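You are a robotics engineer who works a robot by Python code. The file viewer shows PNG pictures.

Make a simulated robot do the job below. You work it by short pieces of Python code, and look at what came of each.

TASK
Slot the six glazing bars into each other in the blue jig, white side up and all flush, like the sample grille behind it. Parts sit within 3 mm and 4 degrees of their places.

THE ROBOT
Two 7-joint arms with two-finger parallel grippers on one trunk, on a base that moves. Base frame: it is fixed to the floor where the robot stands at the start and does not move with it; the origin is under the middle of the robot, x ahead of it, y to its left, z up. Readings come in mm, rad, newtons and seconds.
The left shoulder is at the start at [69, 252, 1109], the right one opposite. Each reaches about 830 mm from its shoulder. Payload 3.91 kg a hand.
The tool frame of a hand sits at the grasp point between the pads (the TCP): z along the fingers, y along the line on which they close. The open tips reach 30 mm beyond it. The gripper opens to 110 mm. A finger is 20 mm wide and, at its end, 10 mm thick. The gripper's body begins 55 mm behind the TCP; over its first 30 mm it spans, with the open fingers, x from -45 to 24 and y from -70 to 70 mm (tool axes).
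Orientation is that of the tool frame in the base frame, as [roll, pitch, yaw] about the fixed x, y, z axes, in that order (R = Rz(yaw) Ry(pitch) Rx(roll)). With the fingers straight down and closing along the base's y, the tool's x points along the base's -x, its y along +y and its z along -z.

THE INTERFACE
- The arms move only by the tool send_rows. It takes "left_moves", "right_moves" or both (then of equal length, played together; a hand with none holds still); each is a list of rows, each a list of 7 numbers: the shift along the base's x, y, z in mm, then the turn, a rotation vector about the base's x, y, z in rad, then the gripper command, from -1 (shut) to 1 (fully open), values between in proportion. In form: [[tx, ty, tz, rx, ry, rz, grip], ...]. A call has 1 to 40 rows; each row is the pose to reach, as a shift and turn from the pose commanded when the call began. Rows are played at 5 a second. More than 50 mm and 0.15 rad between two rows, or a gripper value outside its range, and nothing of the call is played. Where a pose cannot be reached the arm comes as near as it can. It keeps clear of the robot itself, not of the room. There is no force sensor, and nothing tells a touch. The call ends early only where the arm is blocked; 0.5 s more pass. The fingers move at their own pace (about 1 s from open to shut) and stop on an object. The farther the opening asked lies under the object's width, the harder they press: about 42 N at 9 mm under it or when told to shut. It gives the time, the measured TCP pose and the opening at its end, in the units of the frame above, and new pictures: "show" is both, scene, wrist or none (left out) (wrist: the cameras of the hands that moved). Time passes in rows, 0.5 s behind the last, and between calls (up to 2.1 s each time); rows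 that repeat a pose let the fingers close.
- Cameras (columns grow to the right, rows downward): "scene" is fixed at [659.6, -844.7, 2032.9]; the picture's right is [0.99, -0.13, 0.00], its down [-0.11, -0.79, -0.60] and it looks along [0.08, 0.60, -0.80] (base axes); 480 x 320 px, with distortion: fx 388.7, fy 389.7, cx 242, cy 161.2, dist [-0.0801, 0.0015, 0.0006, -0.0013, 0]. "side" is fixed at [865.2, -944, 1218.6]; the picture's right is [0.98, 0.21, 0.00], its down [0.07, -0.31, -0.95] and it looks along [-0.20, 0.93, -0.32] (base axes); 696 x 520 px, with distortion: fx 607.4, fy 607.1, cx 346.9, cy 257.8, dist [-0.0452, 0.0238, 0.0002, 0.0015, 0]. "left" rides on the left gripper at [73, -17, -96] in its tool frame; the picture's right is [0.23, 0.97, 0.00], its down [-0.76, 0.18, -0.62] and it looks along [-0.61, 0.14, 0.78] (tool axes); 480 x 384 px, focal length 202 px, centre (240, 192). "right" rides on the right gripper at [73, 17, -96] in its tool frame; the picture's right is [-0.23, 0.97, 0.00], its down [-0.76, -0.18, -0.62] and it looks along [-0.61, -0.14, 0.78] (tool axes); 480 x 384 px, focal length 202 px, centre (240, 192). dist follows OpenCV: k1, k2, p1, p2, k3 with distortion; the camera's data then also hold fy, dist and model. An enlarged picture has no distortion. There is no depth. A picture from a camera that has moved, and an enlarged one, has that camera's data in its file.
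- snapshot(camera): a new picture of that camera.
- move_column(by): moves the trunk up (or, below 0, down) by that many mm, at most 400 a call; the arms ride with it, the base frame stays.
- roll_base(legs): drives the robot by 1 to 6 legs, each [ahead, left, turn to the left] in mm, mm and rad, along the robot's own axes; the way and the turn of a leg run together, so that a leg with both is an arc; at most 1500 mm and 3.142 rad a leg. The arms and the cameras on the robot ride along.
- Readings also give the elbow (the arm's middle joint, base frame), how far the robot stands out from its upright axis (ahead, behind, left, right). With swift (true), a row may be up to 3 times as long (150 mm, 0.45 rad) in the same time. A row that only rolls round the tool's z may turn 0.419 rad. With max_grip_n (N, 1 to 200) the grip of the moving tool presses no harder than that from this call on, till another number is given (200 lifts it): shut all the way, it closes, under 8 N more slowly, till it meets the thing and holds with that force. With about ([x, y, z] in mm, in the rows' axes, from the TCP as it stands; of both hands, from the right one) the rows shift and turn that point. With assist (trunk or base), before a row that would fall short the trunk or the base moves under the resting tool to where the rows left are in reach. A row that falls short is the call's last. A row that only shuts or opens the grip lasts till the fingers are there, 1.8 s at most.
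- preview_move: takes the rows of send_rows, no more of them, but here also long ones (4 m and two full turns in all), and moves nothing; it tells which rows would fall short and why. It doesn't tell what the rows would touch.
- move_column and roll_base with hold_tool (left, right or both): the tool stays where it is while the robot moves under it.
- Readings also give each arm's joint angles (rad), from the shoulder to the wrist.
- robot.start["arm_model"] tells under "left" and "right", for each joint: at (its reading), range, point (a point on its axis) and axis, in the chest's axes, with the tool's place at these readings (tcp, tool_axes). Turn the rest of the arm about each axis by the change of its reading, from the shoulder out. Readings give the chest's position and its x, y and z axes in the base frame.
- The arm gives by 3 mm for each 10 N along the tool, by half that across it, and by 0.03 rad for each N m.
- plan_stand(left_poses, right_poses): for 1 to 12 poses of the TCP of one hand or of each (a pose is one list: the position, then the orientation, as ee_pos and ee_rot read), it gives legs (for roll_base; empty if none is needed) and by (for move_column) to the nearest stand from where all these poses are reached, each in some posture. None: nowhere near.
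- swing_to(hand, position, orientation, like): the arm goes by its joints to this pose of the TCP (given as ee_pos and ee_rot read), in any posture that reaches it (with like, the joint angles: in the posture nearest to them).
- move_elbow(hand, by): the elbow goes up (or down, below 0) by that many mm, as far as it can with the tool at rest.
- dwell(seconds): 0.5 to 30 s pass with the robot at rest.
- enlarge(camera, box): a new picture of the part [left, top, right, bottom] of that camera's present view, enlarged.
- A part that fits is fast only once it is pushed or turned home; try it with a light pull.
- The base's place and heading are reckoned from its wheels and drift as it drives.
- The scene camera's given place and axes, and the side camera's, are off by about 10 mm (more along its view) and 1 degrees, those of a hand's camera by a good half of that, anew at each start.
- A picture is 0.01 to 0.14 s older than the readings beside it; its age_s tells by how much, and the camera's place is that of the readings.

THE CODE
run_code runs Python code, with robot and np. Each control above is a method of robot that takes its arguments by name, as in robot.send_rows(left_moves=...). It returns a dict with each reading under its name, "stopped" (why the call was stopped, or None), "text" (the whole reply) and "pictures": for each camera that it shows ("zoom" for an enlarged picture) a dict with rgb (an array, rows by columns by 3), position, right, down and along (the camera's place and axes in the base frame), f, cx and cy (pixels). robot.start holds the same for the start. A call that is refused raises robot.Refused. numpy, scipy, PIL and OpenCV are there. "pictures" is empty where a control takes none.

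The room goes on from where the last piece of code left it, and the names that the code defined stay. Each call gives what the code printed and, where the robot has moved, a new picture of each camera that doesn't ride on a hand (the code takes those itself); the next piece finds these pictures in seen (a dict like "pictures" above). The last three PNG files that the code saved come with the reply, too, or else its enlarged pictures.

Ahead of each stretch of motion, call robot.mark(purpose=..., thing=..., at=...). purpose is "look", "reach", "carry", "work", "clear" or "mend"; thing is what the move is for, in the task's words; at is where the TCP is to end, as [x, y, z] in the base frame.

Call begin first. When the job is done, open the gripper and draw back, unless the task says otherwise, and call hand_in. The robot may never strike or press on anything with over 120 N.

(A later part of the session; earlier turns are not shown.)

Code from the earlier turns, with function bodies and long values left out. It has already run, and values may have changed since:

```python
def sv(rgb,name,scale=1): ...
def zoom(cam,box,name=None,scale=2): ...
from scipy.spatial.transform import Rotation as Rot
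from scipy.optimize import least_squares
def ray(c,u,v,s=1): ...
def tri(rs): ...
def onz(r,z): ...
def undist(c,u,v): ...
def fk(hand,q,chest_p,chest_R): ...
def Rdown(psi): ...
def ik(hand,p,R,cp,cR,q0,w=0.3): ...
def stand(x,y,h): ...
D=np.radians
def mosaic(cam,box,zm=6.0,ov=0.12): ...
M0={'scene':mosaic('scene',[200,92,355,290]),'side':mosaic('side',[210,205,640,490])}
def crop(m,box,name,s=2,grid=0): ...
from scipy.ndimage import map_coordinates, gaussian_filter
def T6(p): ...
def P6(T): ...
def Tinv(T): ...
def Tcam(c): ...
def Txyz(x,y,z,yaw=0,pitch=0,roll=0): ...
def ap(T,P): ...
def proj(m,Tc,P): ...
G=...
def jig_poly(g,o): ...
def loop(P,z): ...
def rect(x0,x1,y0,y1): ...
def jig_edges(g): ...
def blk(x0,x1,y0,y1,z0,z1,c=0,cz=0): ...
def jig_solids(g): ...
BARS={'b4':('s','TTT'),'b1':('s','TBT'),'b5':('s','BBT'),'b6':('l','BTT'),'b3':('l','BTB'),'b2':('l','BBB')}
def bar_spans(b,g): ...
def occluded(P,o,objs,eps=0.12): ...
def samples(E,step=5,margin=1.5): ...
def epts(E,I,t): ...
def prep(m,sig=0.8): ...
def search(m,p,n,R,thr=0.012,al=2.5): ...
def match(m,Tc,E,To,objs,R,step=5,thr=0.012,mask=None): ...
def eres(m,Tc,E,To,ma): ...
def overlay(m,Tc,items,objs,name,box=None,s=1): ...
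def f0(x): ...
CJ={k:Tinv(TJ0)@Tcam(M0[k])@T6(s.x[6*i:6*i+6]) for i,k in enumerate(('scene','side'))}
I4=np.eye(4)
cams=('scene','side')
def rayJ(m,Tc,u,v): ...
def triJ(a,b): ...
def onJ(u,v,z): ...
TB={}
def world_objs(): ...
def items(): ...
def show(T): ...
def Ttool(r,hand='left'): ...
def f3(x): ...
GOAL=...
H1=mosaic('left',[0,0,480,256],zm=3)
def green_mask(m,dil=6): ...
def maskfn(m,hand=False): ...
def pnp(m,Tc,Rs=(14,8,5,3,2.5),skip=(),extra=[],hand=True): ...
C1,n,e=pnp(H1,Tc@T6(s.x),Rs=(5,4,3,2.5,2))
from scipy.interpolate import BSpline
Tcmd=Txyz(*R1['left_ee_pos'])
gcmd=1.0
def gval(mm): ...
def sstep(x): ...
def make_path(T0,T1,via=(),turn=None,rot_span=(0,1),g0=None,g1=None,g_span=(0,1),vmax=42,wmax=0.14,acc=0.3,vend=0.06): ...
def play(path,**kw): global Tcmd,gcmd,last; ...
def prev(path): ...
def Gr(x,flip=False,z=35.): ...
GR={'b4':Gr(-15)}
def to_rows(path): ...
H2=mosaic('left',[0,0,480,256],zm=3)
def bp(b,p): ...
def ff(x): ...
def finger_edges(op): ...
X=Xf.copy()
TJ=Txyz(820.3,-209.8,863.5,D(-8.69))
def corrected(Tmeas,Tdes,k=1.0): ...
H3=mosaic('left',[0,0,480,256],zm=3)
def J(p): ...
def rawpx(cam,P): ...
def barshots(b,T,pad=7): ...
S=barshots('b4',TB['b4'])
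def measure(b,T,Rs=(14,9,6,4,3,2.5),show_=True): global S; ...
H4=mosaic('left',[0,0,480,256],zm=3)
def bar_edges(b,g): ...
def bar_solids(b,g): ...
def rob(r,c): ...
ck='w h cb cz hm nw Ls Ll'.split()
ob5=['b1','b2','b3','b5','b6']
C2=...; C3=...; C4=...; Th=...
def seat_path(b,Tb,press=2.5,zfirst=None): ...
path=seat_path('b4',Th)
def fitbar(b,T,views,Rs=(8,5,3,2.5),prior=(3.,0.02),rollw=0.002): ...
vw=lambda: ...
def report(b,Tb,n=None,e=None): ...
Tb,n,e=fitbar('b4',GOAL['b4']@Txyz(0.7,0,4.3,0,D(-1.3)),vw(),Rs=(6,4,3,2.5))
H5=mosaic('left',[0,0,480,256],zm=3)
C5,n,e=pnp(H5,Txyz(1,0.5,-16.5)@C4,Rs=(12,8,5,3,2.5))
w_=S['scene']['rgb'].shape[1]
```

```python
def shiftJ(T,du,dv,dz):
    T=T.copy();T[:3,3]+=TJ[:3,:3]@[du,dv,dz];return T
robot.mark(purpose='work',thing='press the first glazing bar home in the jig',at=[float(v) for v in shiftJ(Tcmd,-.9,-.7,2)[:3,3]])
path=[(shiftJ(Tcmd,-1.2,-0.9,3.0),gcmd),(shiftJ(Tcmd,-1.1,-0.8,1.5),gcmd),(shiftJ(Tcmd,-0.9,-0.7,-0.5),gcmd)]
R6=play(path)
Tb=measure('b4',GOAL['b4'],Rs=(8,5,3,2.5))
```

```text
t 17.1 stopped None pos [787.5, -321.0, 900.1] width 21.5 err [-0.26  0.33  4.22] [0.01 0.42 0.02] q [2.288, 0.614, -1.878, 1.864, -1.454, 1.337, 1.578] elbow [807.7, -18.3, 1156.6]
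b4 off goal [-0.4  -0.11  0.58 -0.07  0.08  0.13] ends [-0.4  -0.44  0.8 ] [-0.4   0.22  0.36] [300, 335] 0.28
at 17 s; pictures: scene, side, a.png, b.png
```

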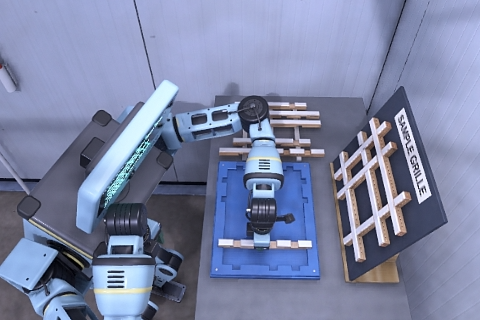

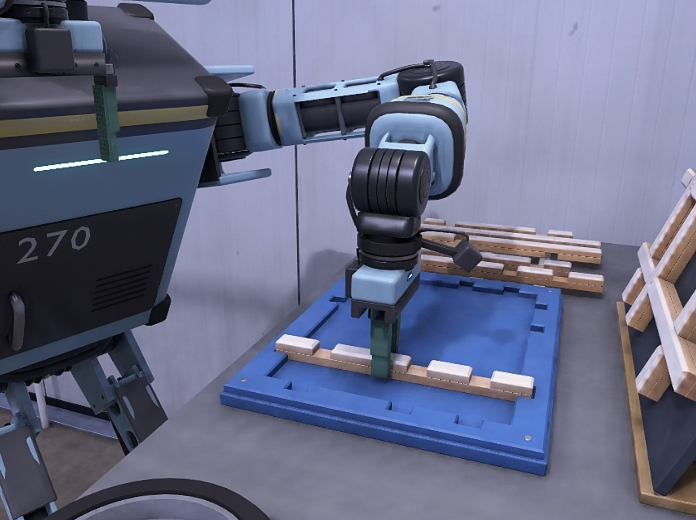

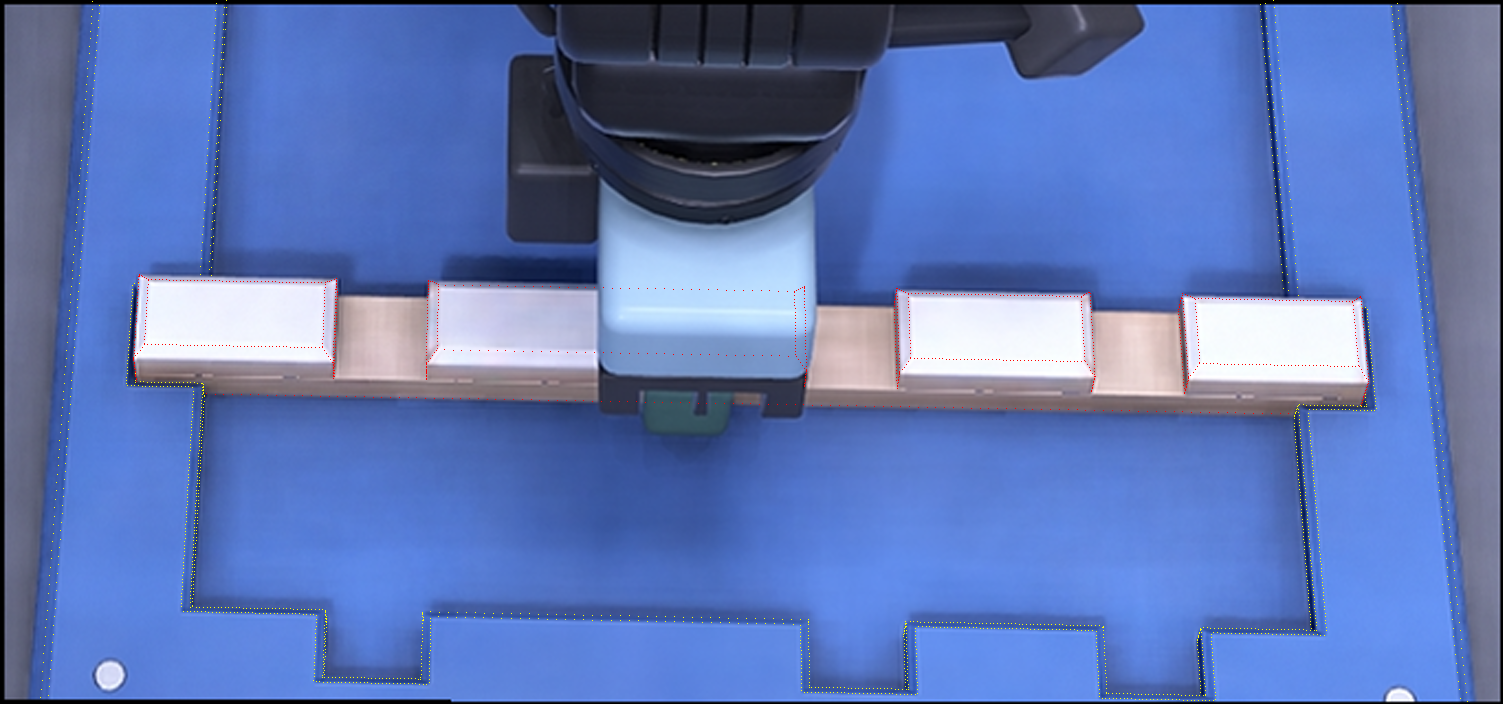

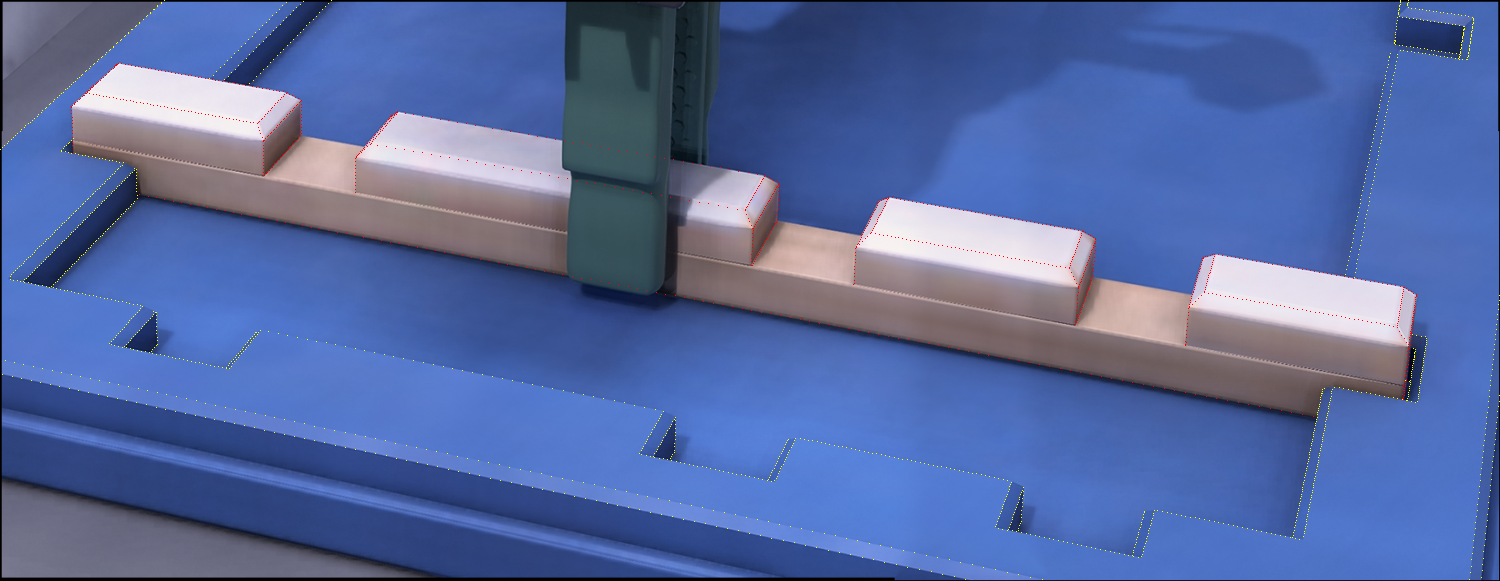

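```python
G.update(nwT=22.7,nwB=23.2)
def bar_spans(b,g):
    k,pat=BARS[b];L=g['Ls'] if k=='s' else g['Ll'];ns=[g['u1'],g['u2'],g['u3']] if k=='s' else [g['v1'],g['v2'],g['v3']]
    out=[]
    for side in 'TB':
        xs=[-L/2];nw=g['nw'+side]
        for n,p in zip(ns,pat):
            if p==side: xs+=[n-nw/2,n+nw/2]
        xs.append(L/2);out.append([(xs[i],xs[i+1]) for i in range(0,len(xs),2)])
    return L,out[0],out[1]
def edge_x(m,Tc,To,x,y,z0,z1,R=5):
    zs=np.linspace(z0,z1,7);P=ap(To,[(x,y,z) for z in zs]);p=proj(m,Tc,P)
    dz=proj(m,Tc,P+To[:3,2])-p;dz/=np.linalg.norm(dz,axis=1)[:,None];n=np.c_[-dz[:,1],dz[:,0]]
    sc=((proj(m,Tc,P+To[:3,0])-p)*n).sum(1);off,ok,st=search(m,p,n,R,0.02,al=1.5)
    return np.median((x+off/sc)[ok]) if ok.any() else np.nan
for b,ns in (('b6',[-115]),('b3',[135]),('b2',[-115,55,135]),('b5',[-90,25]),('b1',[25]),('b3',[-115])):
    y=11 if b in('b1','b3') else -11
    for n_ in ns:
        o=[]
        for c in cams:
            a=edge_x(M0[c],CJ[c],TB[b],n_-11.6,y,2,9,R=3 if c=='scene' else 5);d=edge_x(M0[c],CJ[c],TB[b],n_+11.6,y,2,9,R=3 if c=='scene' else 5);o+=[a-n_,d-n_,d-a]
        print('B',b,n_,np.array(o))
for b,ns in (('b6',[55,135]),('b3',[55])):
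    y=11 if b in('b1','b3') else -11
    for n_ in ns:
        o=[]
        for c in cams:
            a=edge_x(M0[c],CJ[c],TB[b],n_-11.4,y,13,18,R=3 if c=='scene' else 5);d=edge_x(M0[c],CJ[c],TB[b],n_+11.4,y,13,18,R=3 if c=='scene' else 5);o+=[a-n_,d-n_,d-a]
        print('T',b,n_,np.array(o))
crop(M0['side'],[1100,170,1360,420],'a.png',5)
crop(H3,[230,300,470,680],'b.png',3)
```

```text
B b6 -115 [-11.22  11.29  22.51 -11.38  11.27  22.65]
B b3 135 [-11.26  11.19  22.45 -11.26  11.31  22.57]
B b2 -115 [-11.08  11.41  22.48    nan    nan    nan]
B b2 55 [-11.31  11.11  22.42    nan  12.6     nan]
B b2 135 [-11.29  11.21  22.51    nan    nan    nan]
B b5 -90 [-11.22  11.36  22.58    nan    nan    nan]
B b5 25 [-11.15  10.74  21.89    nan  12.09    nan]
B b1 25 [-11.01  11.17  22.17    nan    nan    nan]
B b3 -115 [-11.11  11.43  22.53    nan  11.94    nan]
T b6 55 [-11.1   10.78  21.88 -11.28  11.26  22.54]
T b6 135 [-11.05  11.46  22.51 -11.57  11.4   22.97]
T b3 55 [-11.76  11.57  23.33 -11.24  11.28  22.51]
at 17 s; pictures: a.png, b.png
```

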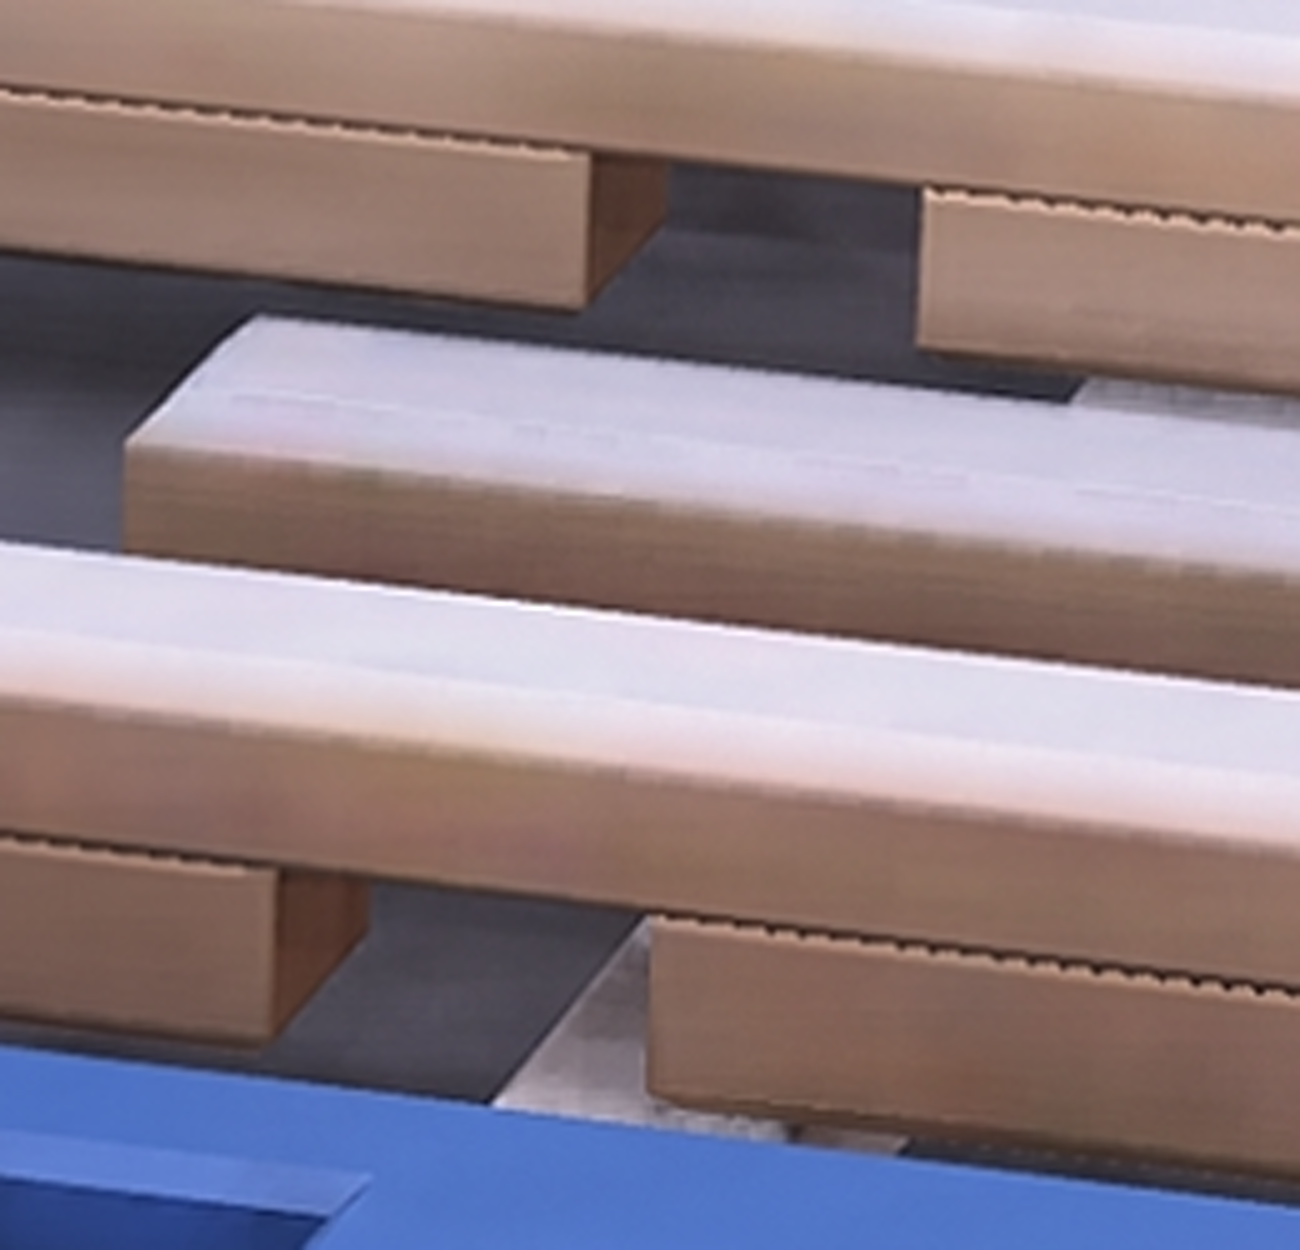

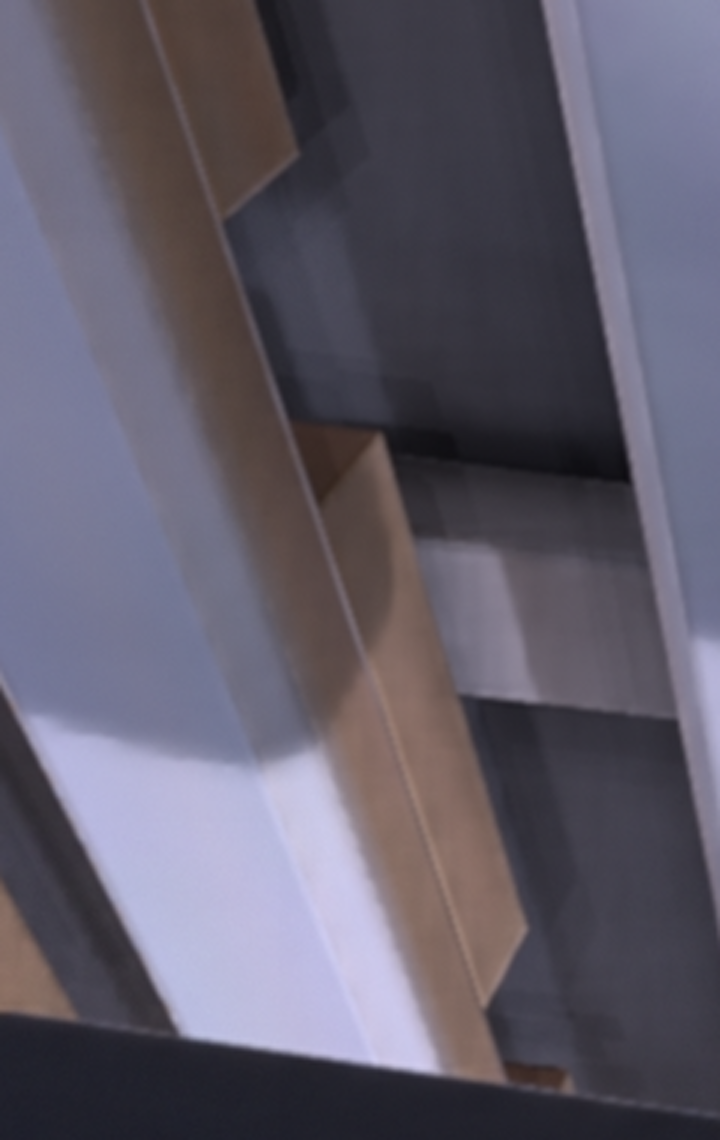

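```python
G.update(nwT=22.7,nwB=22.7)
def cmd_for(Tj):
    """commanded pose for a wanted tool pose in the jig frame, with the offsets seen so far"""
    T=TJ@Txyz(*BIAS[:3])@Tj;T[:3,:3]=Rot.from_rotvec([0,0,D(BIAS[3])]).as_matrix()@T[:3,:3];return T
BIAS=np.array([1.1,0.4,1.0,-0.3])
def pJ(T): return ap(Tinv(TJ),T[:3,3])
def release_path(relief=3.0,op=35):
    T=shiftJ(Tcmd,0,0,relief);return [(T,gcmd),(T,gval(op))],T
def go_pick(b,Ggrip,turn,top=100,lift=50):
    rel,T=release_path()
    up=shiftJ(T,0,0,12)
    robot.mark(purpose='clear',thing='glazing bar just set in the jig',at=[float(v) for v in up[:3,3]])
    tgt=cmd_for(TB[b]@Ggrip);p0=pJ(T);p1=pJ(tgt);dirv=(p1-p0)/np.linalg.norm(p1-p0)
    via=[J([p0[0],p0[1],p0[2]+lift*0.75]),J([*(p0+dirv*8)[:2],top]),J([*(p1-dirv*8)[:2],top]),J([p1[0],p1[1],p1[2]+lift*0.9])]
    pa=make_path(T,tgt,via=via,turn=turn,rot_span=(0.14,0.84),g0=gval(35),acc=0.25)
    return rel,pa,tgt
GR['b6']=Gr(0)
rel,pa,tgt=go_pick('b6',GR['b6'],0)
for T,g in pa: print(show(Tinv(TJ)@T))
prev(rel+pa)
# check the later turn as well
hov=cmd_for(Txyz(0,0,28)@GOAL['b6']@GR['b6'])
p2=make_path(tgt,hov,via=[J([30,265,110]),J([25,0,110])],turn=D(90),rot_span=(0.15,0.9),g0=-1)
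prev(pa+p2)
```

```text
[ -15.31 -115.13   41.62  179.61    0.04   -0.1 ]
[ -15.26 -114.7    58.24  179.61    0.04   -0.1 ]
[ -14.88 -111.58   85.04  179.61    0.04   -0.1 ]
[-10.71 -77.4   95.34 179.63   0.04  -0.11]
[ -5.68 -36.23  98.11 179.67   0.04  -0.13]
[ -0.65   5.02  99.37 179.72   0.04  -0.15]
[  4.39  46.28  99.91 179.77   0.03  -0.18]
[  9.43  87.55  99.99 179.83   0.03  -0.21]
[ 14.47 128.82  99.73 179.88   0.02  -0.24]
[ 19.5  170.08  99.02 179.93   0.02  -0.26]
[ 24.54 211.32  97.47 179.97   0.02  -0.28]
[ 29.54 252.36  93.39 180.     0.01  -0.3 ]
[ 31.06 264.74  68.24 180.     0.01  -0.3 ]
[ 31.15 265.49  47.31 180.     0.01  -0.3 ]
[ 31.16 265.58  36.5  180.     0.01  -0.3 ]
[ 31.16 265.59  34.01 180.     0.01  -0.3 ]
18 every row is in reach
33 every row is in reach
at 17 s; pictures: scene, side
```

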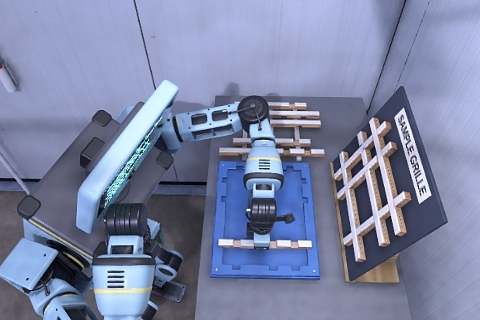

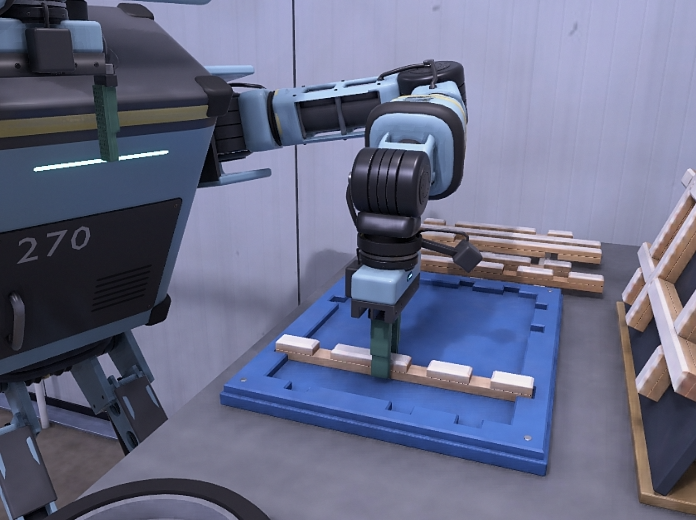

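```python
def make_path(T0,T1,via=(),turn=None,rot_span=(0,1),g0=None,g1=None,g_span=(0,1),vmax=44,wmax=0.143,v0=7.,v1=3.,k0=0.5,k1=0.26):
    cps=np.array([T0[:3,3]]+[np.array(v,float) for v in via]+[T1[:3,3]]);k=min(2,len(cps)-1);n=len(cps)
    sp=BSpline(np.r_[np.zeros(k),np.linspace(0,1,n-k+1),np.ones(k)],cps,k)
    P=sp(np.linspace(0,1,4001));L=np.r_[0,np.cumsum(np.linalg.norm(np.diff(P,axis=0),axis=1))];fr=L/L[-1]
    dR=Rot.from_matrix(T1[:3,:3]@T0[:3,:3].T);M=dR.as_matrix();yaw=np.arctan2(M[1,0]-M[0,1],M[0,0]+M[1,1])
    if turn is not None: yaw+=2*np.pi*np.round((turn-yaw)/(2*np.pi))
    rest=(dR*Rot.from_rotvec([0,0,-yaw])).as_rotvec()
    x=np.clip((fr-rot_span[0])/(rot_span[1]-rot_span[0]),0,1);a=0.25*x+0.75*sstep(x)
    v=np.minimum(vmax,np.minimum(v0+k0*L,v1+k1*(L[-1]-L)))[1:]
    cost=np.r_[0,np.cumsum(np.maximum(np.diff(L)/v,np.diff(a)*(abs(yaw)+np.linalg.norm(rest))/wmax)+1e-9)];C=cost[-1];N=int(np.ceil(C));out=[]
    g0=gcmd if g0 is None else g0;g1=g0 if g1 is None else g1
    for c in np.linspace(0,C,N+1)[1:]:
        p=np.array([np.interp(c,cost,P[:,i]) for i in range(3)]);aa=np.interp(c,cost,a);f=np.interp(c,cost,fr)
        T=np.eye(4);T[:3,3]=p;T[:3,:3]=(Rot.from_rotvec(rest*aa)*Rot.from_rotvec([0,0,yaw*aa])).as_matrix()@T0[:3,:3]
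        out.append((T,g0+(g1-g0)*float(np.clip((f-g_span[0])/(g_span[1]-g_span[0]),0,1))))
    return out
def lagsim(T0,path,tau=0.25):
    Y=np.array([np.r_[pJ(T),np.arctan2(*(Tinv(TJ)@T)[1::-1,0])] for T in [T0]+[p[0] for p in path]]);Y[:,3]=np.degrees(np.unwrap(Y[:,3]))
    t=np.arange(0,0.2*len(path)+0.5,0.01);U=np.stack([np.interp(t,0.2*np.arange(len(Y)),Y[:,i]) for i in range(4)],1);y=Y[0].copy();o=[]
    for u in U: y=y+(u-y)*0.01/tau;o.append(y)
    return np.array(o),Y
def check(T0,path,zs):
    o,Y=lagsim(T0,path);im=o[:,2].argmax()
    for z in zs:
        i=np.argmax(o[:,2]>z);j=im+np.argmax(o[im:,2]<z)
        print('rows',len(path),'z',z,'leaving',(o[i]-Y[0])[[0,1,3]],'arriving',(o[j]-Y[-1])[[0,1,3]] if o[-1,2]<z else None)
def go_pick(b,Ggrip,turn,top=108,lift=55,span=(0.13,0.8)):
    rel,T=release_path()
    tgt=cmd_for(TB[b]@Ggrip);p0=pJ(T);p1=pJ(tgt);dirv=(p1-p0)/np.linalg.norm(p1-p0)
    via=[J([p0[0],p0[1],p0[2]+lift*0.7]),J([*(p0+dirv*8)[:2],top]),J([*(p1-dirv*12)[:2],top]),J([p1[0],p1[1],p1[2]+lift])]
    pa=make_path(T,tgt,via=via,turn=turn,rot_span=span,g0=gval(35));check(T,pa,[55])
    return rel,pa,tgt
rel,pa,tgt=go_pick('b6',GR['b6'],0)
for T,g in pa: print(show(Tinv(TJ)@T))
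```

```text
rows 21 z 55 leaving [0.07 0.57 0.  ] arriving [-0.13 -1.04  0.  ]
[ -15.31 -115.11   43.99  179.61    0.04   -0.1 ]
[ -15.27 -114.75   57.87  179.61    0.04   -0.1 ]
[ -15.06 -113.04   80.18  179.61    0.04   -0.1 ]
[-12.14 -89.17 100.38 179.62   0.04  -0.1 ]
[ -7.08 -47.67 104.96 179.65   0.04  -0.12]
[ -1.98  -5.95 106.93 179.7    0.04  -0.15]
[  3.11  35.81 107.8  179.77   0.03  -0.18]
[  8.21  77.58 108.   179.83   0.03  -0.21]
[ 13.31 119.35 107.82 179.9    0.02  -0.24]
[ 18.41 161.11 107.24 179.95   0.02  -0.27]
[ 23.11 199.6  106.11 179.98   0.02  -0.29]
[ 26.78 229.71 104.37 180.     0.01  -0.3 ]
[ 29.63 253.04 101.35 180.     0.01  -0.3 ]
[ 30.82 262.81  87.89 180.     0.01  -0.3 ]
[ 31.02 264.43  73.56 180.     0.01  -0.3 ]
[ 31.1  265.07  62.34 180.     0.01  -0.3 ]
[ 31.13 265.36  53.57 180.     0.01  -0.3 ]
[ 31.15 265.5   46.74 180.     0.01  -0.3 ]
[ 31.16 265.56  41.41 180.     0.01  -0.3 ]
[ 31.16 265.58  37.25 180.     0.01  -0.3 ]
[ 31.16 265.59  34.01 180.     0.01  -0.3 ]
at 17 s; pictures: none, as the robot has not moved
```

```python
NAME={'b4':'first glazing bar (short)','b6':'second glazing bar (long, two notches on top)','b1':'third glazing bar (short, farthest on the rails)','b3':'fourth glazing bar (long, one notch on top)','b5':'fifth glazing bar (short, one notch on top)','b2':'sixth glazing bar (long, unbroken white top)'}
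fl=lambda T:[float(v) for v in T[:3,3]]
def do_pick(bprev,b,rel,pa,tgt):
    robot.mark(purpose='clear',thing=NAME[bprev],at=fl(rel[-1][0]));play(rel)
    robot.mark(purpose='reach',thing=NAME[b],at=fl(tgt));return play(pa+[(tgt,gval(35)),(tgt,-1.0)])
def hand_fix(b,Tj,name='a.png'):
    H=mosaic('left',[0,0,480,256],zm=3)
    C,n,e=pnp(H,Tj@X,Rs=(12,8,5,3,2.5),skip=(b,),extra=[(TB[b],bar_solids(b,G))]);Tt=C@Tinv(X)
    print('tool',show(Tt),n,round(e,2),'cmd',show(Tinv(TJ)@Tcmd),'in bar',show(Tinv(TB[b])@Tt))
    if name: overlay(H,C,items(),world_objs(),name,None,0.8)
    return H,C,Tt
R7=do_pick('b4','b6',rel,pa,tgt)
H,C,Tt=hand_fix('b6',TB['b6']@GR['b6'],'c.png')
Tb=measure('b4',TB['b4'],Rs=(6,4,3,2.5),show_=False)
```

```text
t 17.8 stopped None pos [787.0, -321.4, 897.7] width 35.4 err [-0.76 -0.07 -1.18] [ 0.07  0.   -0.03] q [2.288, 0.613, -1.881, 1.871, -1.464, 1.335, 1.587] elbow [807.7, -18.3, 1156.6]
t 22.8 stopped None pos [890.7, 48.6, 897.5] width 21.8 err [-0.53  0.57 -0.01] [-0.07 -0.24  0.28] q [2.271, 1.595, -1.827, 1.902, -1.597, 1.51, 0.675] elbow [659.5, 255.0, 1107.4]
tool [ 31.   266.06  33.3  179.97  -0.19  -0.03] 216 0.32 cmd [ 31.16 265.59  34.01 180.     0.01  -0.3 ] in bar [  0.94   0.87  35.3  179.97  -0.21  -0.03]
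b4 off goal [-0.44 -0.07  0.54 -0.05  0.11  0.17] ends [-0.44 -0.5   0.84] [-0.44  0.37  0.24] [330, 336] 0.27
at 23 s; pictures: scene, side, c.png
```

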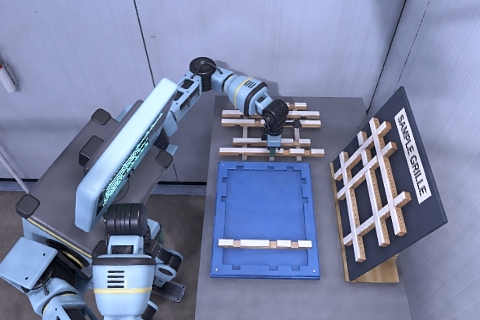

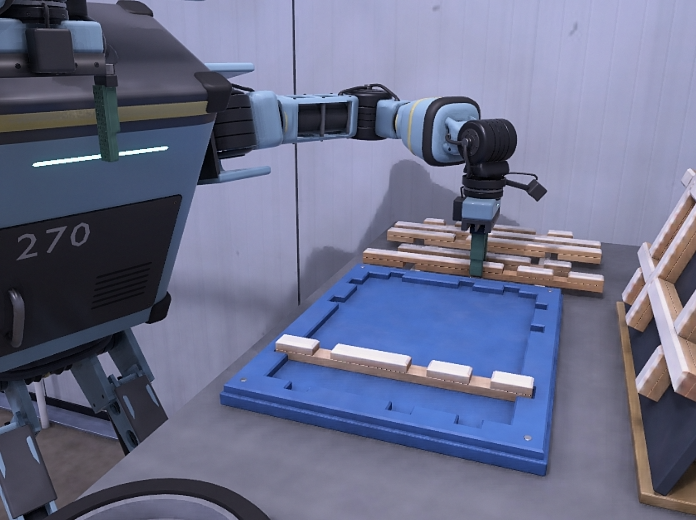

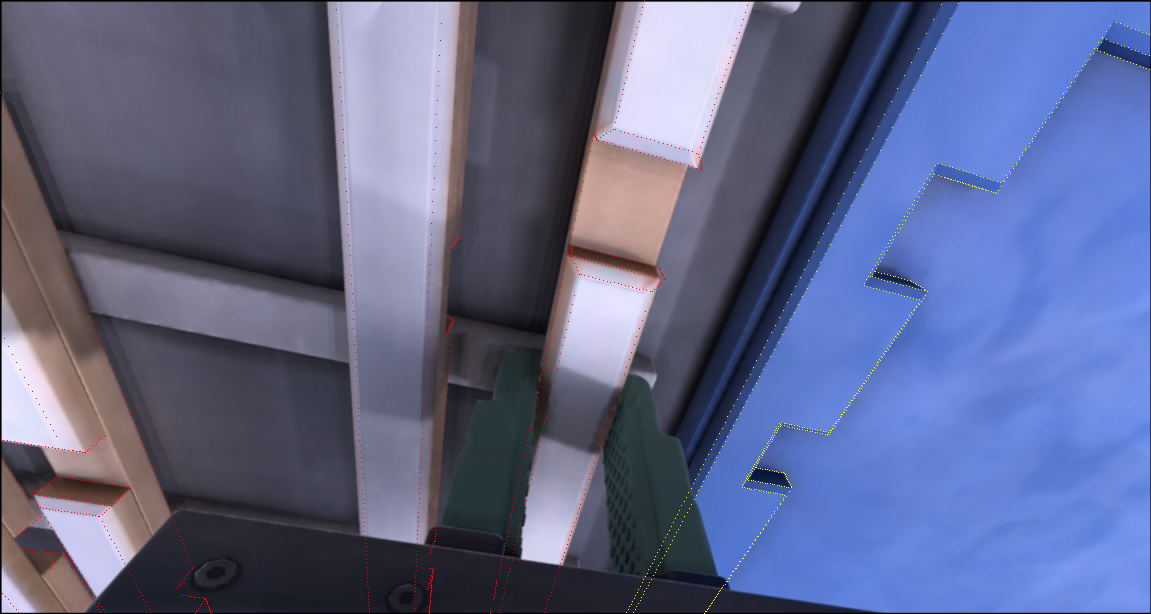

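```python
S4=S;GH6=Tinv(TB['b6']@Txyz(0,0.6,0))@Tt;H7,C7=H,C
print(S['side']['rgb'].shape)
overlay(S['side'],CJ['side'],items(),world_objs(),'a.png',[50,60,330,280],5)
overlay(S['side'],CJ['side'],items(),world_objs(),'b.png',[1420,310,1700,530],5)
def resid_by_edge(m,Tc,E,To,R=4):
    ma=match(m,Tc,E,To,world_objs(),R,step=2,thr=0.015,mask=maskfn(m));r=eres(m,Tc,E,To,ma)/ma['w']
    for i in np.unique(ma['I']):
        k=ma['I']==i
        if k.sum()>=4: print(i,E[i,0],E[i,1],'n',ma['n'][k].mean(0),'obs-model %.2f'%(-np.median(r[k])),k.sum())
resid_by_edge(S['side'],CJ['side'],bar_edges('b4',G),TB['b4'])
```

```text
(662, 1733, 3)
0 [-147.35   -8.58   22.9 ] [-103.97   -8.58   22.9 ] n [-0.18  0.98] obs-model -3.56 5
1 [-103.97   -8.58   22.9 ] [-103.97    8.58   22.9 ] n [0.73 0.69] obs-model 0.51 8
2 [-103.97    8.58   22.9 ] [-147.35    8.58   22.9 ] n [ 0.17 -0.99] obs-model -0.05 21
3 [-147.35    8.58   22.9 ] [-147.35   -8.58   22.9 ] n [-0.68 -0.73] obs-model 0.28 8
4 [-149.94  -11.17   20.18] [-149.94   11.17   20.18] n [0.68 0.73] obs-model -0.16 11
5 [-101.38  -11.17   20.18] [-101.38   11.17   20.18] n [0.73 0.68] obs-model 1.45 11
6 [-149.94  -11.17   11.24] [-149.94  -11.17   20.18] n [ 1.   -0.03] obs-model 0.01 4
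8 [-101.38  -11.17   11.24] [-101.38  -11.17   20.18] n [ 1.   -0.01] obs-model 0.70 4
9 [-101.38   11.17   11.24] [-101.38   11.17   20.18] n [ 1.   -0.01] obs-model -1.16 4
15 [11.05 -8.58 22.9 ] [11.05  8.58 22.9 ] n [0.86 0.5 ] obs-model -0.12 8
16 [11.05  8.58 22.9 ] [-76.09   8.58  22.9 ] n [ 0.17 -0.99] obs-model 0.01 18
17 [-76.09   8.58  22.9 ] [-76.09  -8.58  22.9 ] n [-0.76 -0.65] obs-model 3.24 8
18 [-78.68 -11.17  20.18] [-78.68  11.17  20.18] n [0.76 0.65] obs-model -0.66 11
19 [ 13.64 -11.17  20.18] [13.64 11.17 20.18] n [0.87 0.5 ] obs-model 0.21 11
20 [-78.68 -11.17  11.24] [-78.68 -11.17  20.18] n [ 1. -0.] obs-model -0.53 4
22 [ 13.64 -11.17  11.24] [ 13.64 -11.17  20.18] n [1.   0.04] obs-model -0.74 4
23 [13.64 11.17 11.24] [13.64 11.17 20.18] n [1.   0.05] obs-model -0.80 4
29 [81.05 -8.58 22.9 ] [81.05  8.58 22.9 ] n [0.94 0.34] obs-model -0.04 8
30 [81.05  8.58 22.9 ] [38.93  8.58 22.9 ] n [ 0.17 -0.99] obs-model 0.07 21
31 [38.93  8.58 22.9 ] [38.93 -8.58 22.9 ] n [-0.9  -0.44] obs-model -0.22 8
32 [ 36.34 -11.17  20.18] [36.34 11.17 20.18] n [0.89 0.45] obs-model -0.80 11
33 [ 83.64 -11.17  20.18] [83.64 11.17 20.18] n [0.94 0.33] obs-model 0.05 11
34 [ 36.34 -11.17  11.24] [ 36.34 -11.17  20.18] n [1.   0.06] obs-model -0.91 4
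36 [ 83.64 -11.17  11.24] [ 83.64 -11.17  20.18] n [1.   0.08] obs-model -1.11 4
37 [83.64 11.17 11.24] [83.64 11.17 20.18] n [1.   0.08] obs-model -0.20 4
43 [147.35  -8.58  22.9 ] [147.35   8.58  22.9 ] n [0.99 0.16] obs-model 0.36 8
44 [147.35   8.58  22.9 ] [108.93   8.58  22.9 ] n [ 0.17 -0.99] obs-model 0.08 19
45 [108.93   8.58  22.9 ] [108.93  -8.58  22.9 ] n [-0.96 -0.27] obs-model -0.82 8
46 [106.34 -11.17  20.18] [106.34  11.17  20.18] n [0.96 0.27] obs-model -0.59 11
47 [149.94 -11.17  20.18] [149.94  11.17  20.18] n [0.99 0.15] obs-model 0.25 11
48 [106.34 -11.17  11.24] [106.34 -11.17  20.18] n [1.   0.09] obs-model -0.67 4
50 [149.94 -11.17  11.24] [149.94 -11.17  20.18] n [0.99 0.12] obs-model 2.75 4
51 [149.94  11.17  11.24] [149.94  11.17  20.18] n [0.99 0.12] obs-model -0.50 4
56 [-101.38  -11.17   11.24] [-101.38   11.17   11.24] n [0.74 0.67] obs-model 0.25 11
58 [ 13.64 -11.17  11.24] [13.64 11.17 11.24] n [0.87 0.49] obs-model -0.20 11
60 [ 83.64 -11.17  11.24] [83.64 11.17 11.24] n [0.94 0.33] obs-model 0.14 11
62 [-149.94  -10.87    0.3 ] [149.94 -10.87   0.3 ] n [-0.19  0.98] obs-model 0.05 56
63 [149.94 -10.87   0.3 ] [149.94  10.87   0.3 ] n [0.99 0.15] obs-model 0.99 4
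69 [149.94  11.17   0.  ] [149.94  11.17  11.24] n [0.99 0.12] obs-model 0.73 5
at 23 s; pictures: a.png, b.png
```

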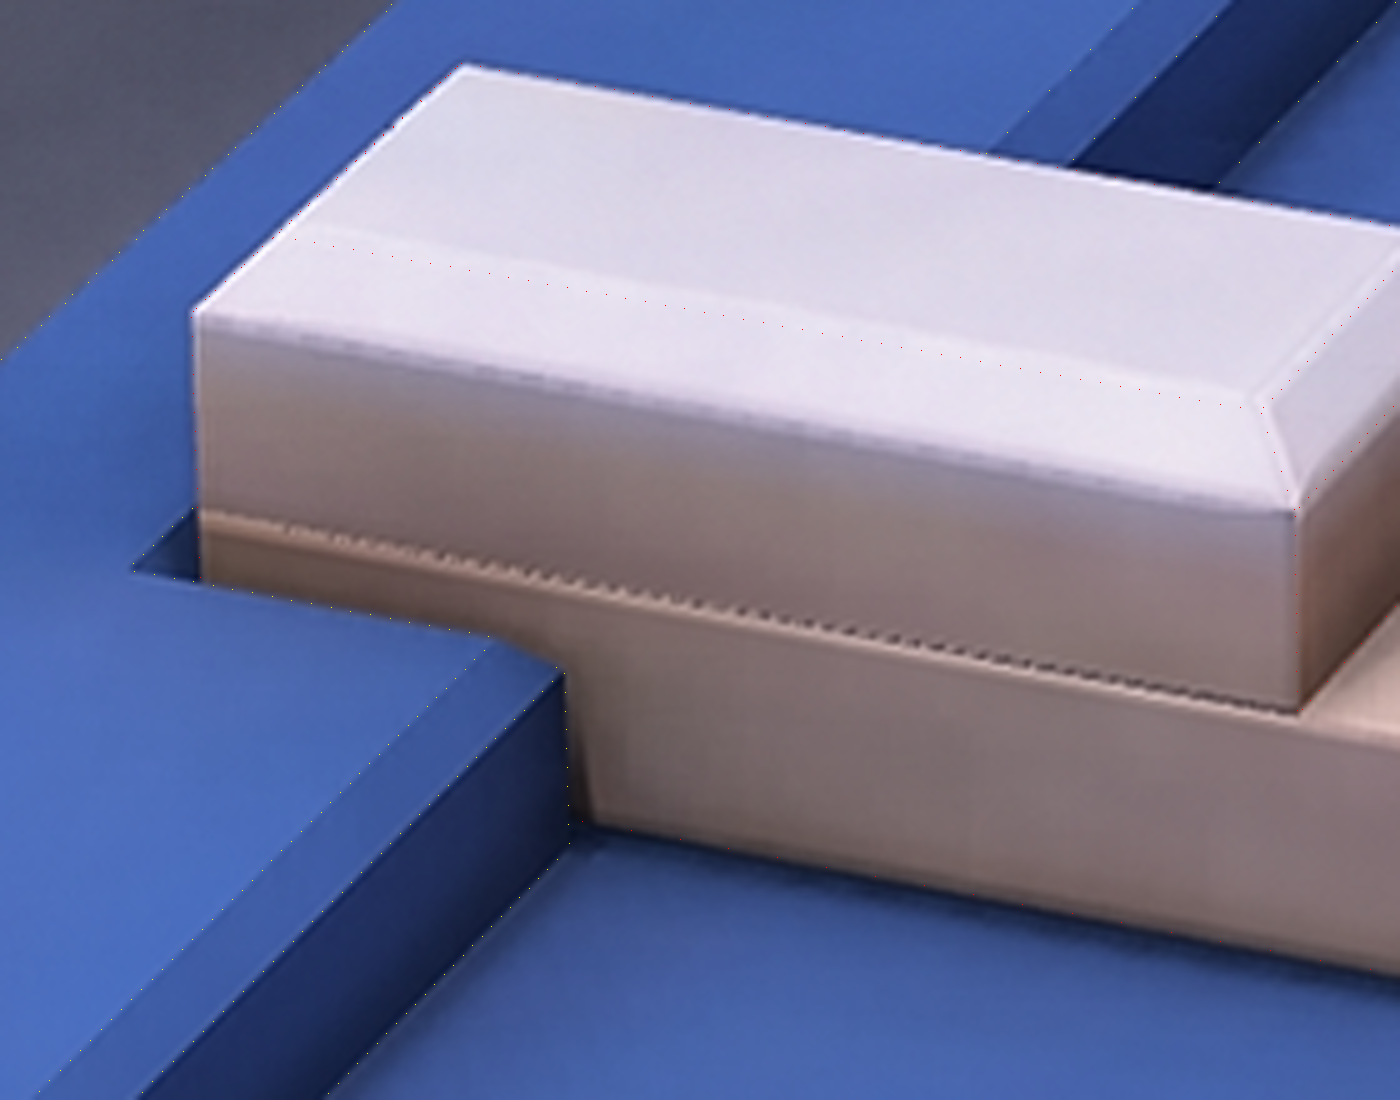

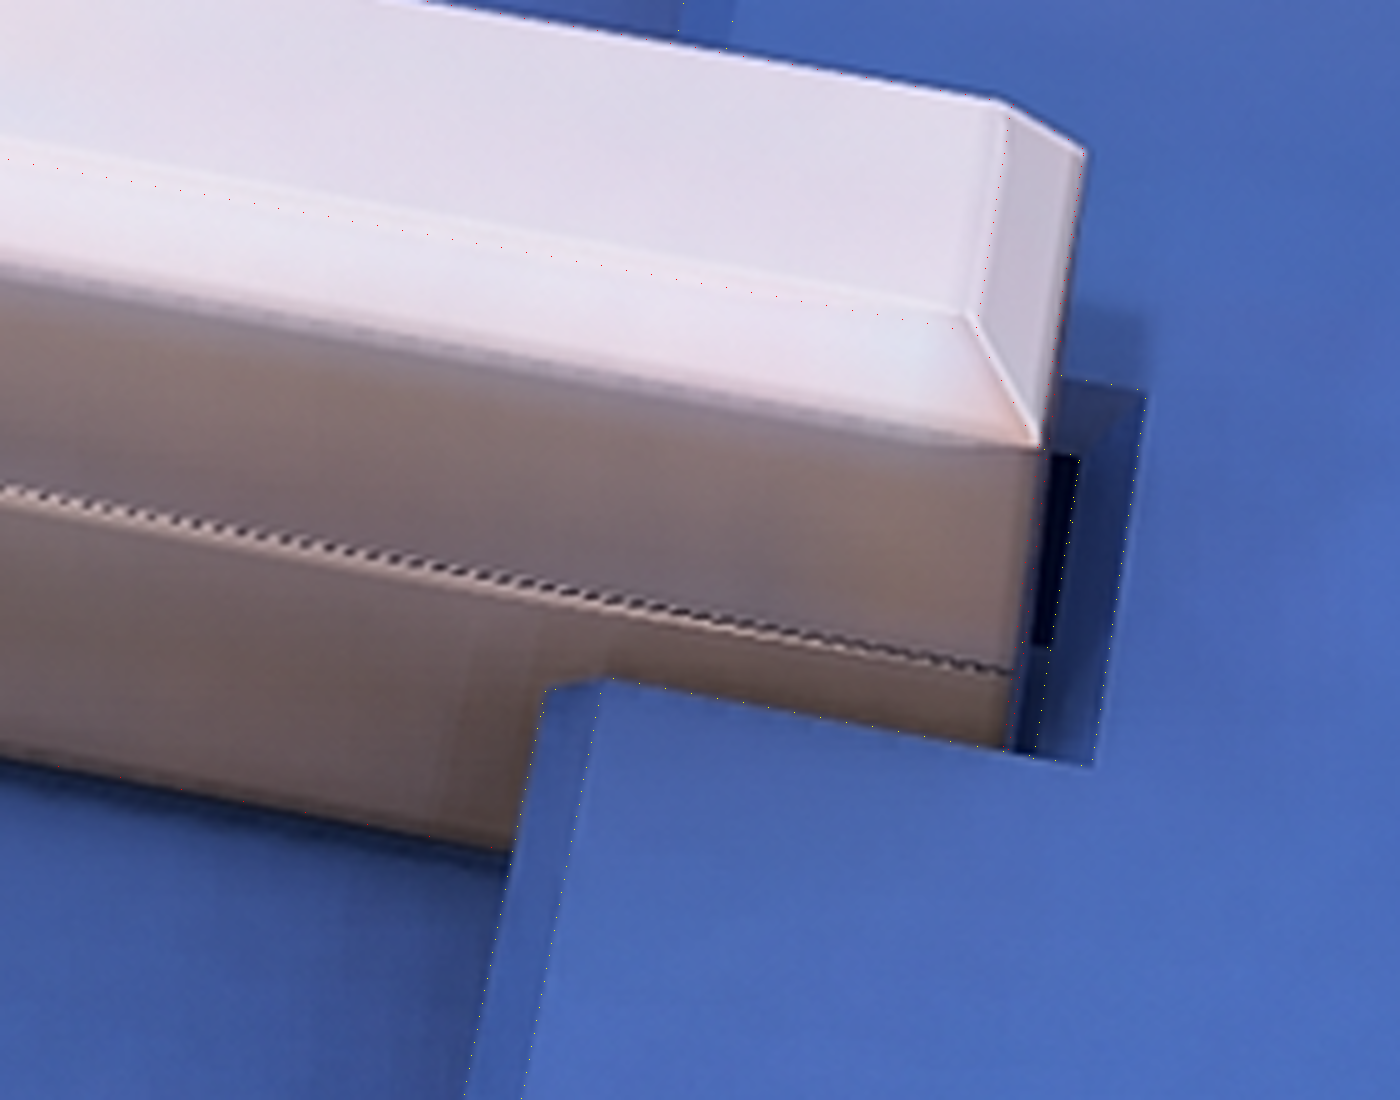

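```python
class EA(np.ndarray): pass
def bar_edges(b,g):
    L,top,bot=bar_spans(b,g);w=g['w']/2;h=g['h'];cb=g['cb'];cz=g['cz'];hm=g['hm'];rb=g['rb'];E=[];NB=[]
    def add(a,b_,nb=(0,0,0)): E.append([a,b_]);NB.append(nb)
    for x0,x1 in top:
        for s in (-1,1):
            add((x0+cb,s*(w-cb),h),(x1-cb,s*(w-cb),h),(0,s*cz,cb))
            add((x0,s*w,h-cz),(x1,s*w,h-cz),(0,s,0))
        for x,sx in ((x0,-1),(x1,1)):
            add((x-sx*cb,-w+cb,h),(x-sx*cb,w-cb,h),(sx*cz,0,cb))
            add((x,-w,h-cz),(x,w,h-cz))
            for s in (-1,1):
                add((x,s*w,hm),(x,s*w,h-cz))
                add((x,s*w,h-cz),(x-sx*cb,s*(w-cb),h))
    for i in range(len(top)-1):
        for x in (top[i][1],top[i+1][0]): add((x,-w,hm),(x,w,hm))
        for s in (-1,1): add((top[i][1],s*(w-rb),hm-rb),(top[i+1][0],s*(w-rb),hm-rb),(0,s,0))
    for x0,x1 in bot:
        for s in (-1,1): add((x0,s*(w-rb),rb),(x1,s*(w-rb),rb))
        for x in (x0,x1):
            add((x,-w,rb),(x,w,rb))
            for s in (-1,1): add((x,s*w,0),(x,s*w,hm))
    E=np.array(E,float).view(EA);E.nb=np.array(NB,float);return E
def bar_solids(b,g):
    L,top,bot=bar_spans(b,g);w=g['w']/2;h=g['h'];hm=g['hm'];rb=g['rb']
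    return [blk(x0,x1,-w,w,hm-.3,h,g['cb'],g['cz']) for x0,x1 in top]+[blk(x0,x1,-w+rb,w-rb,rb,hm-rb) for x0,x1 in bot]
def prep(m,sig=0.8):
    if 'fl2' not in m: m['fl2']=np.stack([gaussian_filter(m['rgb'][...,k].astype(np.float32)/130,sig) for k in range(3)],-1)
    return m['fl2']
def epts(E,I,t):
    E=np.asarray(E);return E[I,0]*(1-t[:,None])+E[I,1]*t[:,None]
def match(m,Tc,E,To,objs,R,step=5,thr=0.012,mask=None):
    nb=getattr(E,'nb',None);E=np.asarray(E)
    I,t=samples(E,step,0.9);Pl=epts(E,I,t);P=ap(To,Pl);vis=(ap(Tinv(Tc),P)[:,2]>20)
    if nb is not None: vis&=((ap(Tinv(To),Tc[:3,3])-Pl)*nb[I]).sum(1)<=0
    H_,W_=m['rgb'].shape[:2];p=proj(m,Tc,P);vis&=(p[:,0]>0)&(p[:,0]<W_)&(p[:,1]>0)&(p[:,1]<H_)
    I,t,P=I[vis],t[vis],P[vis]
    if len(I):
        vis=~occluded(P,Tc[:3,3],objs);I,t,P=I[vis],t[vis],P[vis]
    if len(I)==0: return dict(I=I,t=t,q=np.zeros((0,2)),n=np.zeros((0,2)),w=np.zeros(0))
    p=proj(m,Tc,P);dd=E[I,1]-E[I,0];dd/=np.linalg.norm(dd,axis=1)[:,None]
    d=proj(m,Tc,P+dd@To[:3,:3].T)-p;d/=np.linalg.norm(d,axis=1)[:,None];n=np.c_[-d[:,1],d[:,0]]
    off,ok,st=search(m,p,n,R,thr,al=1.8)
    if mask is not None: ok&=mask(p)
    return dict(I=I[ok],t=t[ok],q=(p+off[:,None]*n)[ok],n=n[ok],w=np.clip(st[ok]/0.08,0.2,1))
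TBrail=dict(TB)
G.update(w=22.,h=23.,cb=3.,cz=3.,hm=11.5,rb=0.3,nwT=22.7,nwB=22.7)
ck='w h cb cz hm rb nwT nwB Ls Ll hw Ue Ve Ui hr c Uo Vo'.split()
T4=GOAL['b4']@Txyz(-0.45,0.5,0)
HV=[[H2,C2],[H3,C3],[H4,C4],[H7,C7],[H1,C1]]
for R in (4,3,2.5,2.2):
    TB['b4']=T4;ob=world_objs();EJ=jig_edges(G);obr=[o for o,n_ in zip(ob,['J']+list(TB)) if n_!='b4']+[(Txyz(171,367.5,-4,D(-4.97),D(3.8)),bar_solids('b4',G))]
    V=[(H2,0,True,ob5+['J'],obr),(H3,1,True,ob5+['J'],obr),(H4,2,True,['J'],obr+[(Th,bar_solids('b4',G))]),(H7,3,True,['b5','b3','J'],ob),(H1,4,True,ob5+['J'],obr),
       (M0['scene'],5,False,ob5+['J'],obr),(M0['side'],6,False,ob5+['J'],obr),(S4['scene'],5,False,['b4'],ob),(S4['side'],6,False,['b4'],ob)]
    CC=[h[1] for h in HV]+[CJ['scene'],CJ['side']]
    MS=[{o:match(m,CC[i],EJ if o=='J' else bar_edges(o,G),I4 if o=='J' else TB[o],oo,R*(0.7 if m['cam']=='scene' else 1),step=3,thr=0.02,mask=maskfn(m,h)) for o in os_} for m,i,h,os_,oo in V]
    def f(x):
        g=dict(G);g.update({k:G[k]+x[48+i] for i,k in enumerate(ck)});r=[];Tn=T4@Txyz(x[42],x[43],0,x[44]);E={o:bar_edges(o,g) for o in TB};E['J']=jig_edges(g)
        for (m,i,h,os_,oo),ms in zip(V,MS):
            Tc=CC[i]@T6(x[6*i:6*i+6])
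            for o in os_: r.append(eres(m,Tc,E[o],I4 if o=='J' else (Tn if o=='b4' else Txyz(*x[45:48])@TB[o]),ms[o]))
        return np.r_[rob(np.concatenate(r),0.4)]
    s=least_squares(f,np.zeros(48+len(ck)),x_scale='jac',max_nfev=10)
    CC=[C@T6(s.x[6*i:6*i+6]) for i,C in enumerate(CC)]
    for i in range(5): HV[i][1]=CC[i]
    CJ['scene'],CJ['side']=CC[5:]
    T4=T4@Txyz(s.x[42],s.x[43],0,s.x[44])
    for o in ob5: TB[o]=Txyz(*s.x[45:48])@TB[o]
    G.update({k:float(G[k]+s.x[48+i]) for i,k in enumerate(ck)})
    print(round(np.median(abs(s.fun)),3),{k:round(G[k],2) for k in ck},show(TB['b6']));report('b4',T4)
TB['b4']=T4
Tb,n,e=fitbar('b4',T4,[(S4['scene'],CJ['scene'],False),(S4['side'],CJ['side'],False)],Rs=(4,3,2.5));report('b4',Tb,n,e)
```

```text
0.17 {'w': 22.11, 'h': 22.84, 'cb': 2.68, 'cz': 2.79, 'hm': 11.05, 'rb': 0.12, 'nwT': 22.73, 'nwB': 22.53, 'Ls': 299.95, 'Ll': 399.85, 'hw': 11.6, 'Ue': 150.59, 'Ve': 200.7, 'Ui': 134.01, 'hr': 9.94, 'c': 1.99, 'Uo': 168.01, 'Vo': 218.21} [ 30.02 265.16  -1.92  -0.     0.01   0.  ]
b4 off goal [-0.59  1.09  0.    0.    0.   -0.03] ends [-0.59  1.17  0.  ] [-0.59  1.01  0.  ] None None
0.162 {'w': 22.11, 'h': 22.81, 'cb': 2.74, 'cz': 2.8, 'hm': 10.96, 'rb': 0.09, 'nwT': 22.73, 'nwB': 22.51, 'Ls': 299.92, 'Ll': 399.84, 'hw': 11.59, 'Ue': 150.6, 'Ve': 200.7, 'Ui': 134.01, 'hr': 9.95, 'c': 1.99, 'Uo': 168.01, 'Vo': 218.21} [ 30.02 265.14  -1.86  -0.     0.01   0.  ]
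b4 off goal [-0.62  1.22  0.    0.    0.   -0.03] ends [-0.62  1.31  0.  ] [-0.62  1.14  0.  ] None None
0.158 {'w': 22.1, 'h': 22.75, 'cb': 2.73, 'cz': 2.8, 'hm': 10.86, 'rb': 0.06, 'nwT': 22.74, 'nwB': 22.51, 'Ls': 299.93, 'Ll': 399.85, 'hw': 11.59, 'Ue': 150.6, 'Ve': 200.7, 'Ui': 134.01, 'hr': 9.96, 'c': 2.0, 'Uo': 168.01, 'Vo': 218.2} [ 30.02 265.14  -1.8   -0.     0.01   0.  ]
b4 off goal [-0.64  1.36  0.    0.    0.   -0.03] ends [-0.64  1.44  0.  ] [-0.64  1.27  0.  ] None None
0.158 {'w': 22.09, 'h': 22.72, 'cb': 2.74, 'cz': 2.81, 'hm': 10.79, 'rb': 0.04, 'nwT': 22.74, 'nwB': 22.51, 'Ls': 299.93, 'Ll': 399.86, 'hw': 11.59, 'Ue': 150.6, 'Ve': 200.7, 'Ui': 134.02, 'hr': 9.96, 'c': 2.0, 'Uo': 168.02, 'Vo': 218.21} [ 30.02 265.14  -1.75  -0.     0.01   0.  ]
b4 off goal [-0.62  1.44  0.    0.    0.   -0.04] ends [-0.62  1.53  0.  ] [-0.62  1.34  0.  ] None None
b4 off goal [-0.38 -0.57  1.11 -0.03 -0.01 -0.05] ends [-0.38 -0.44  1.09] [-0.38 -0.7   1.12] [327, 325] 0.24
at 23 s; pictures: none, as the robot has not moved
```

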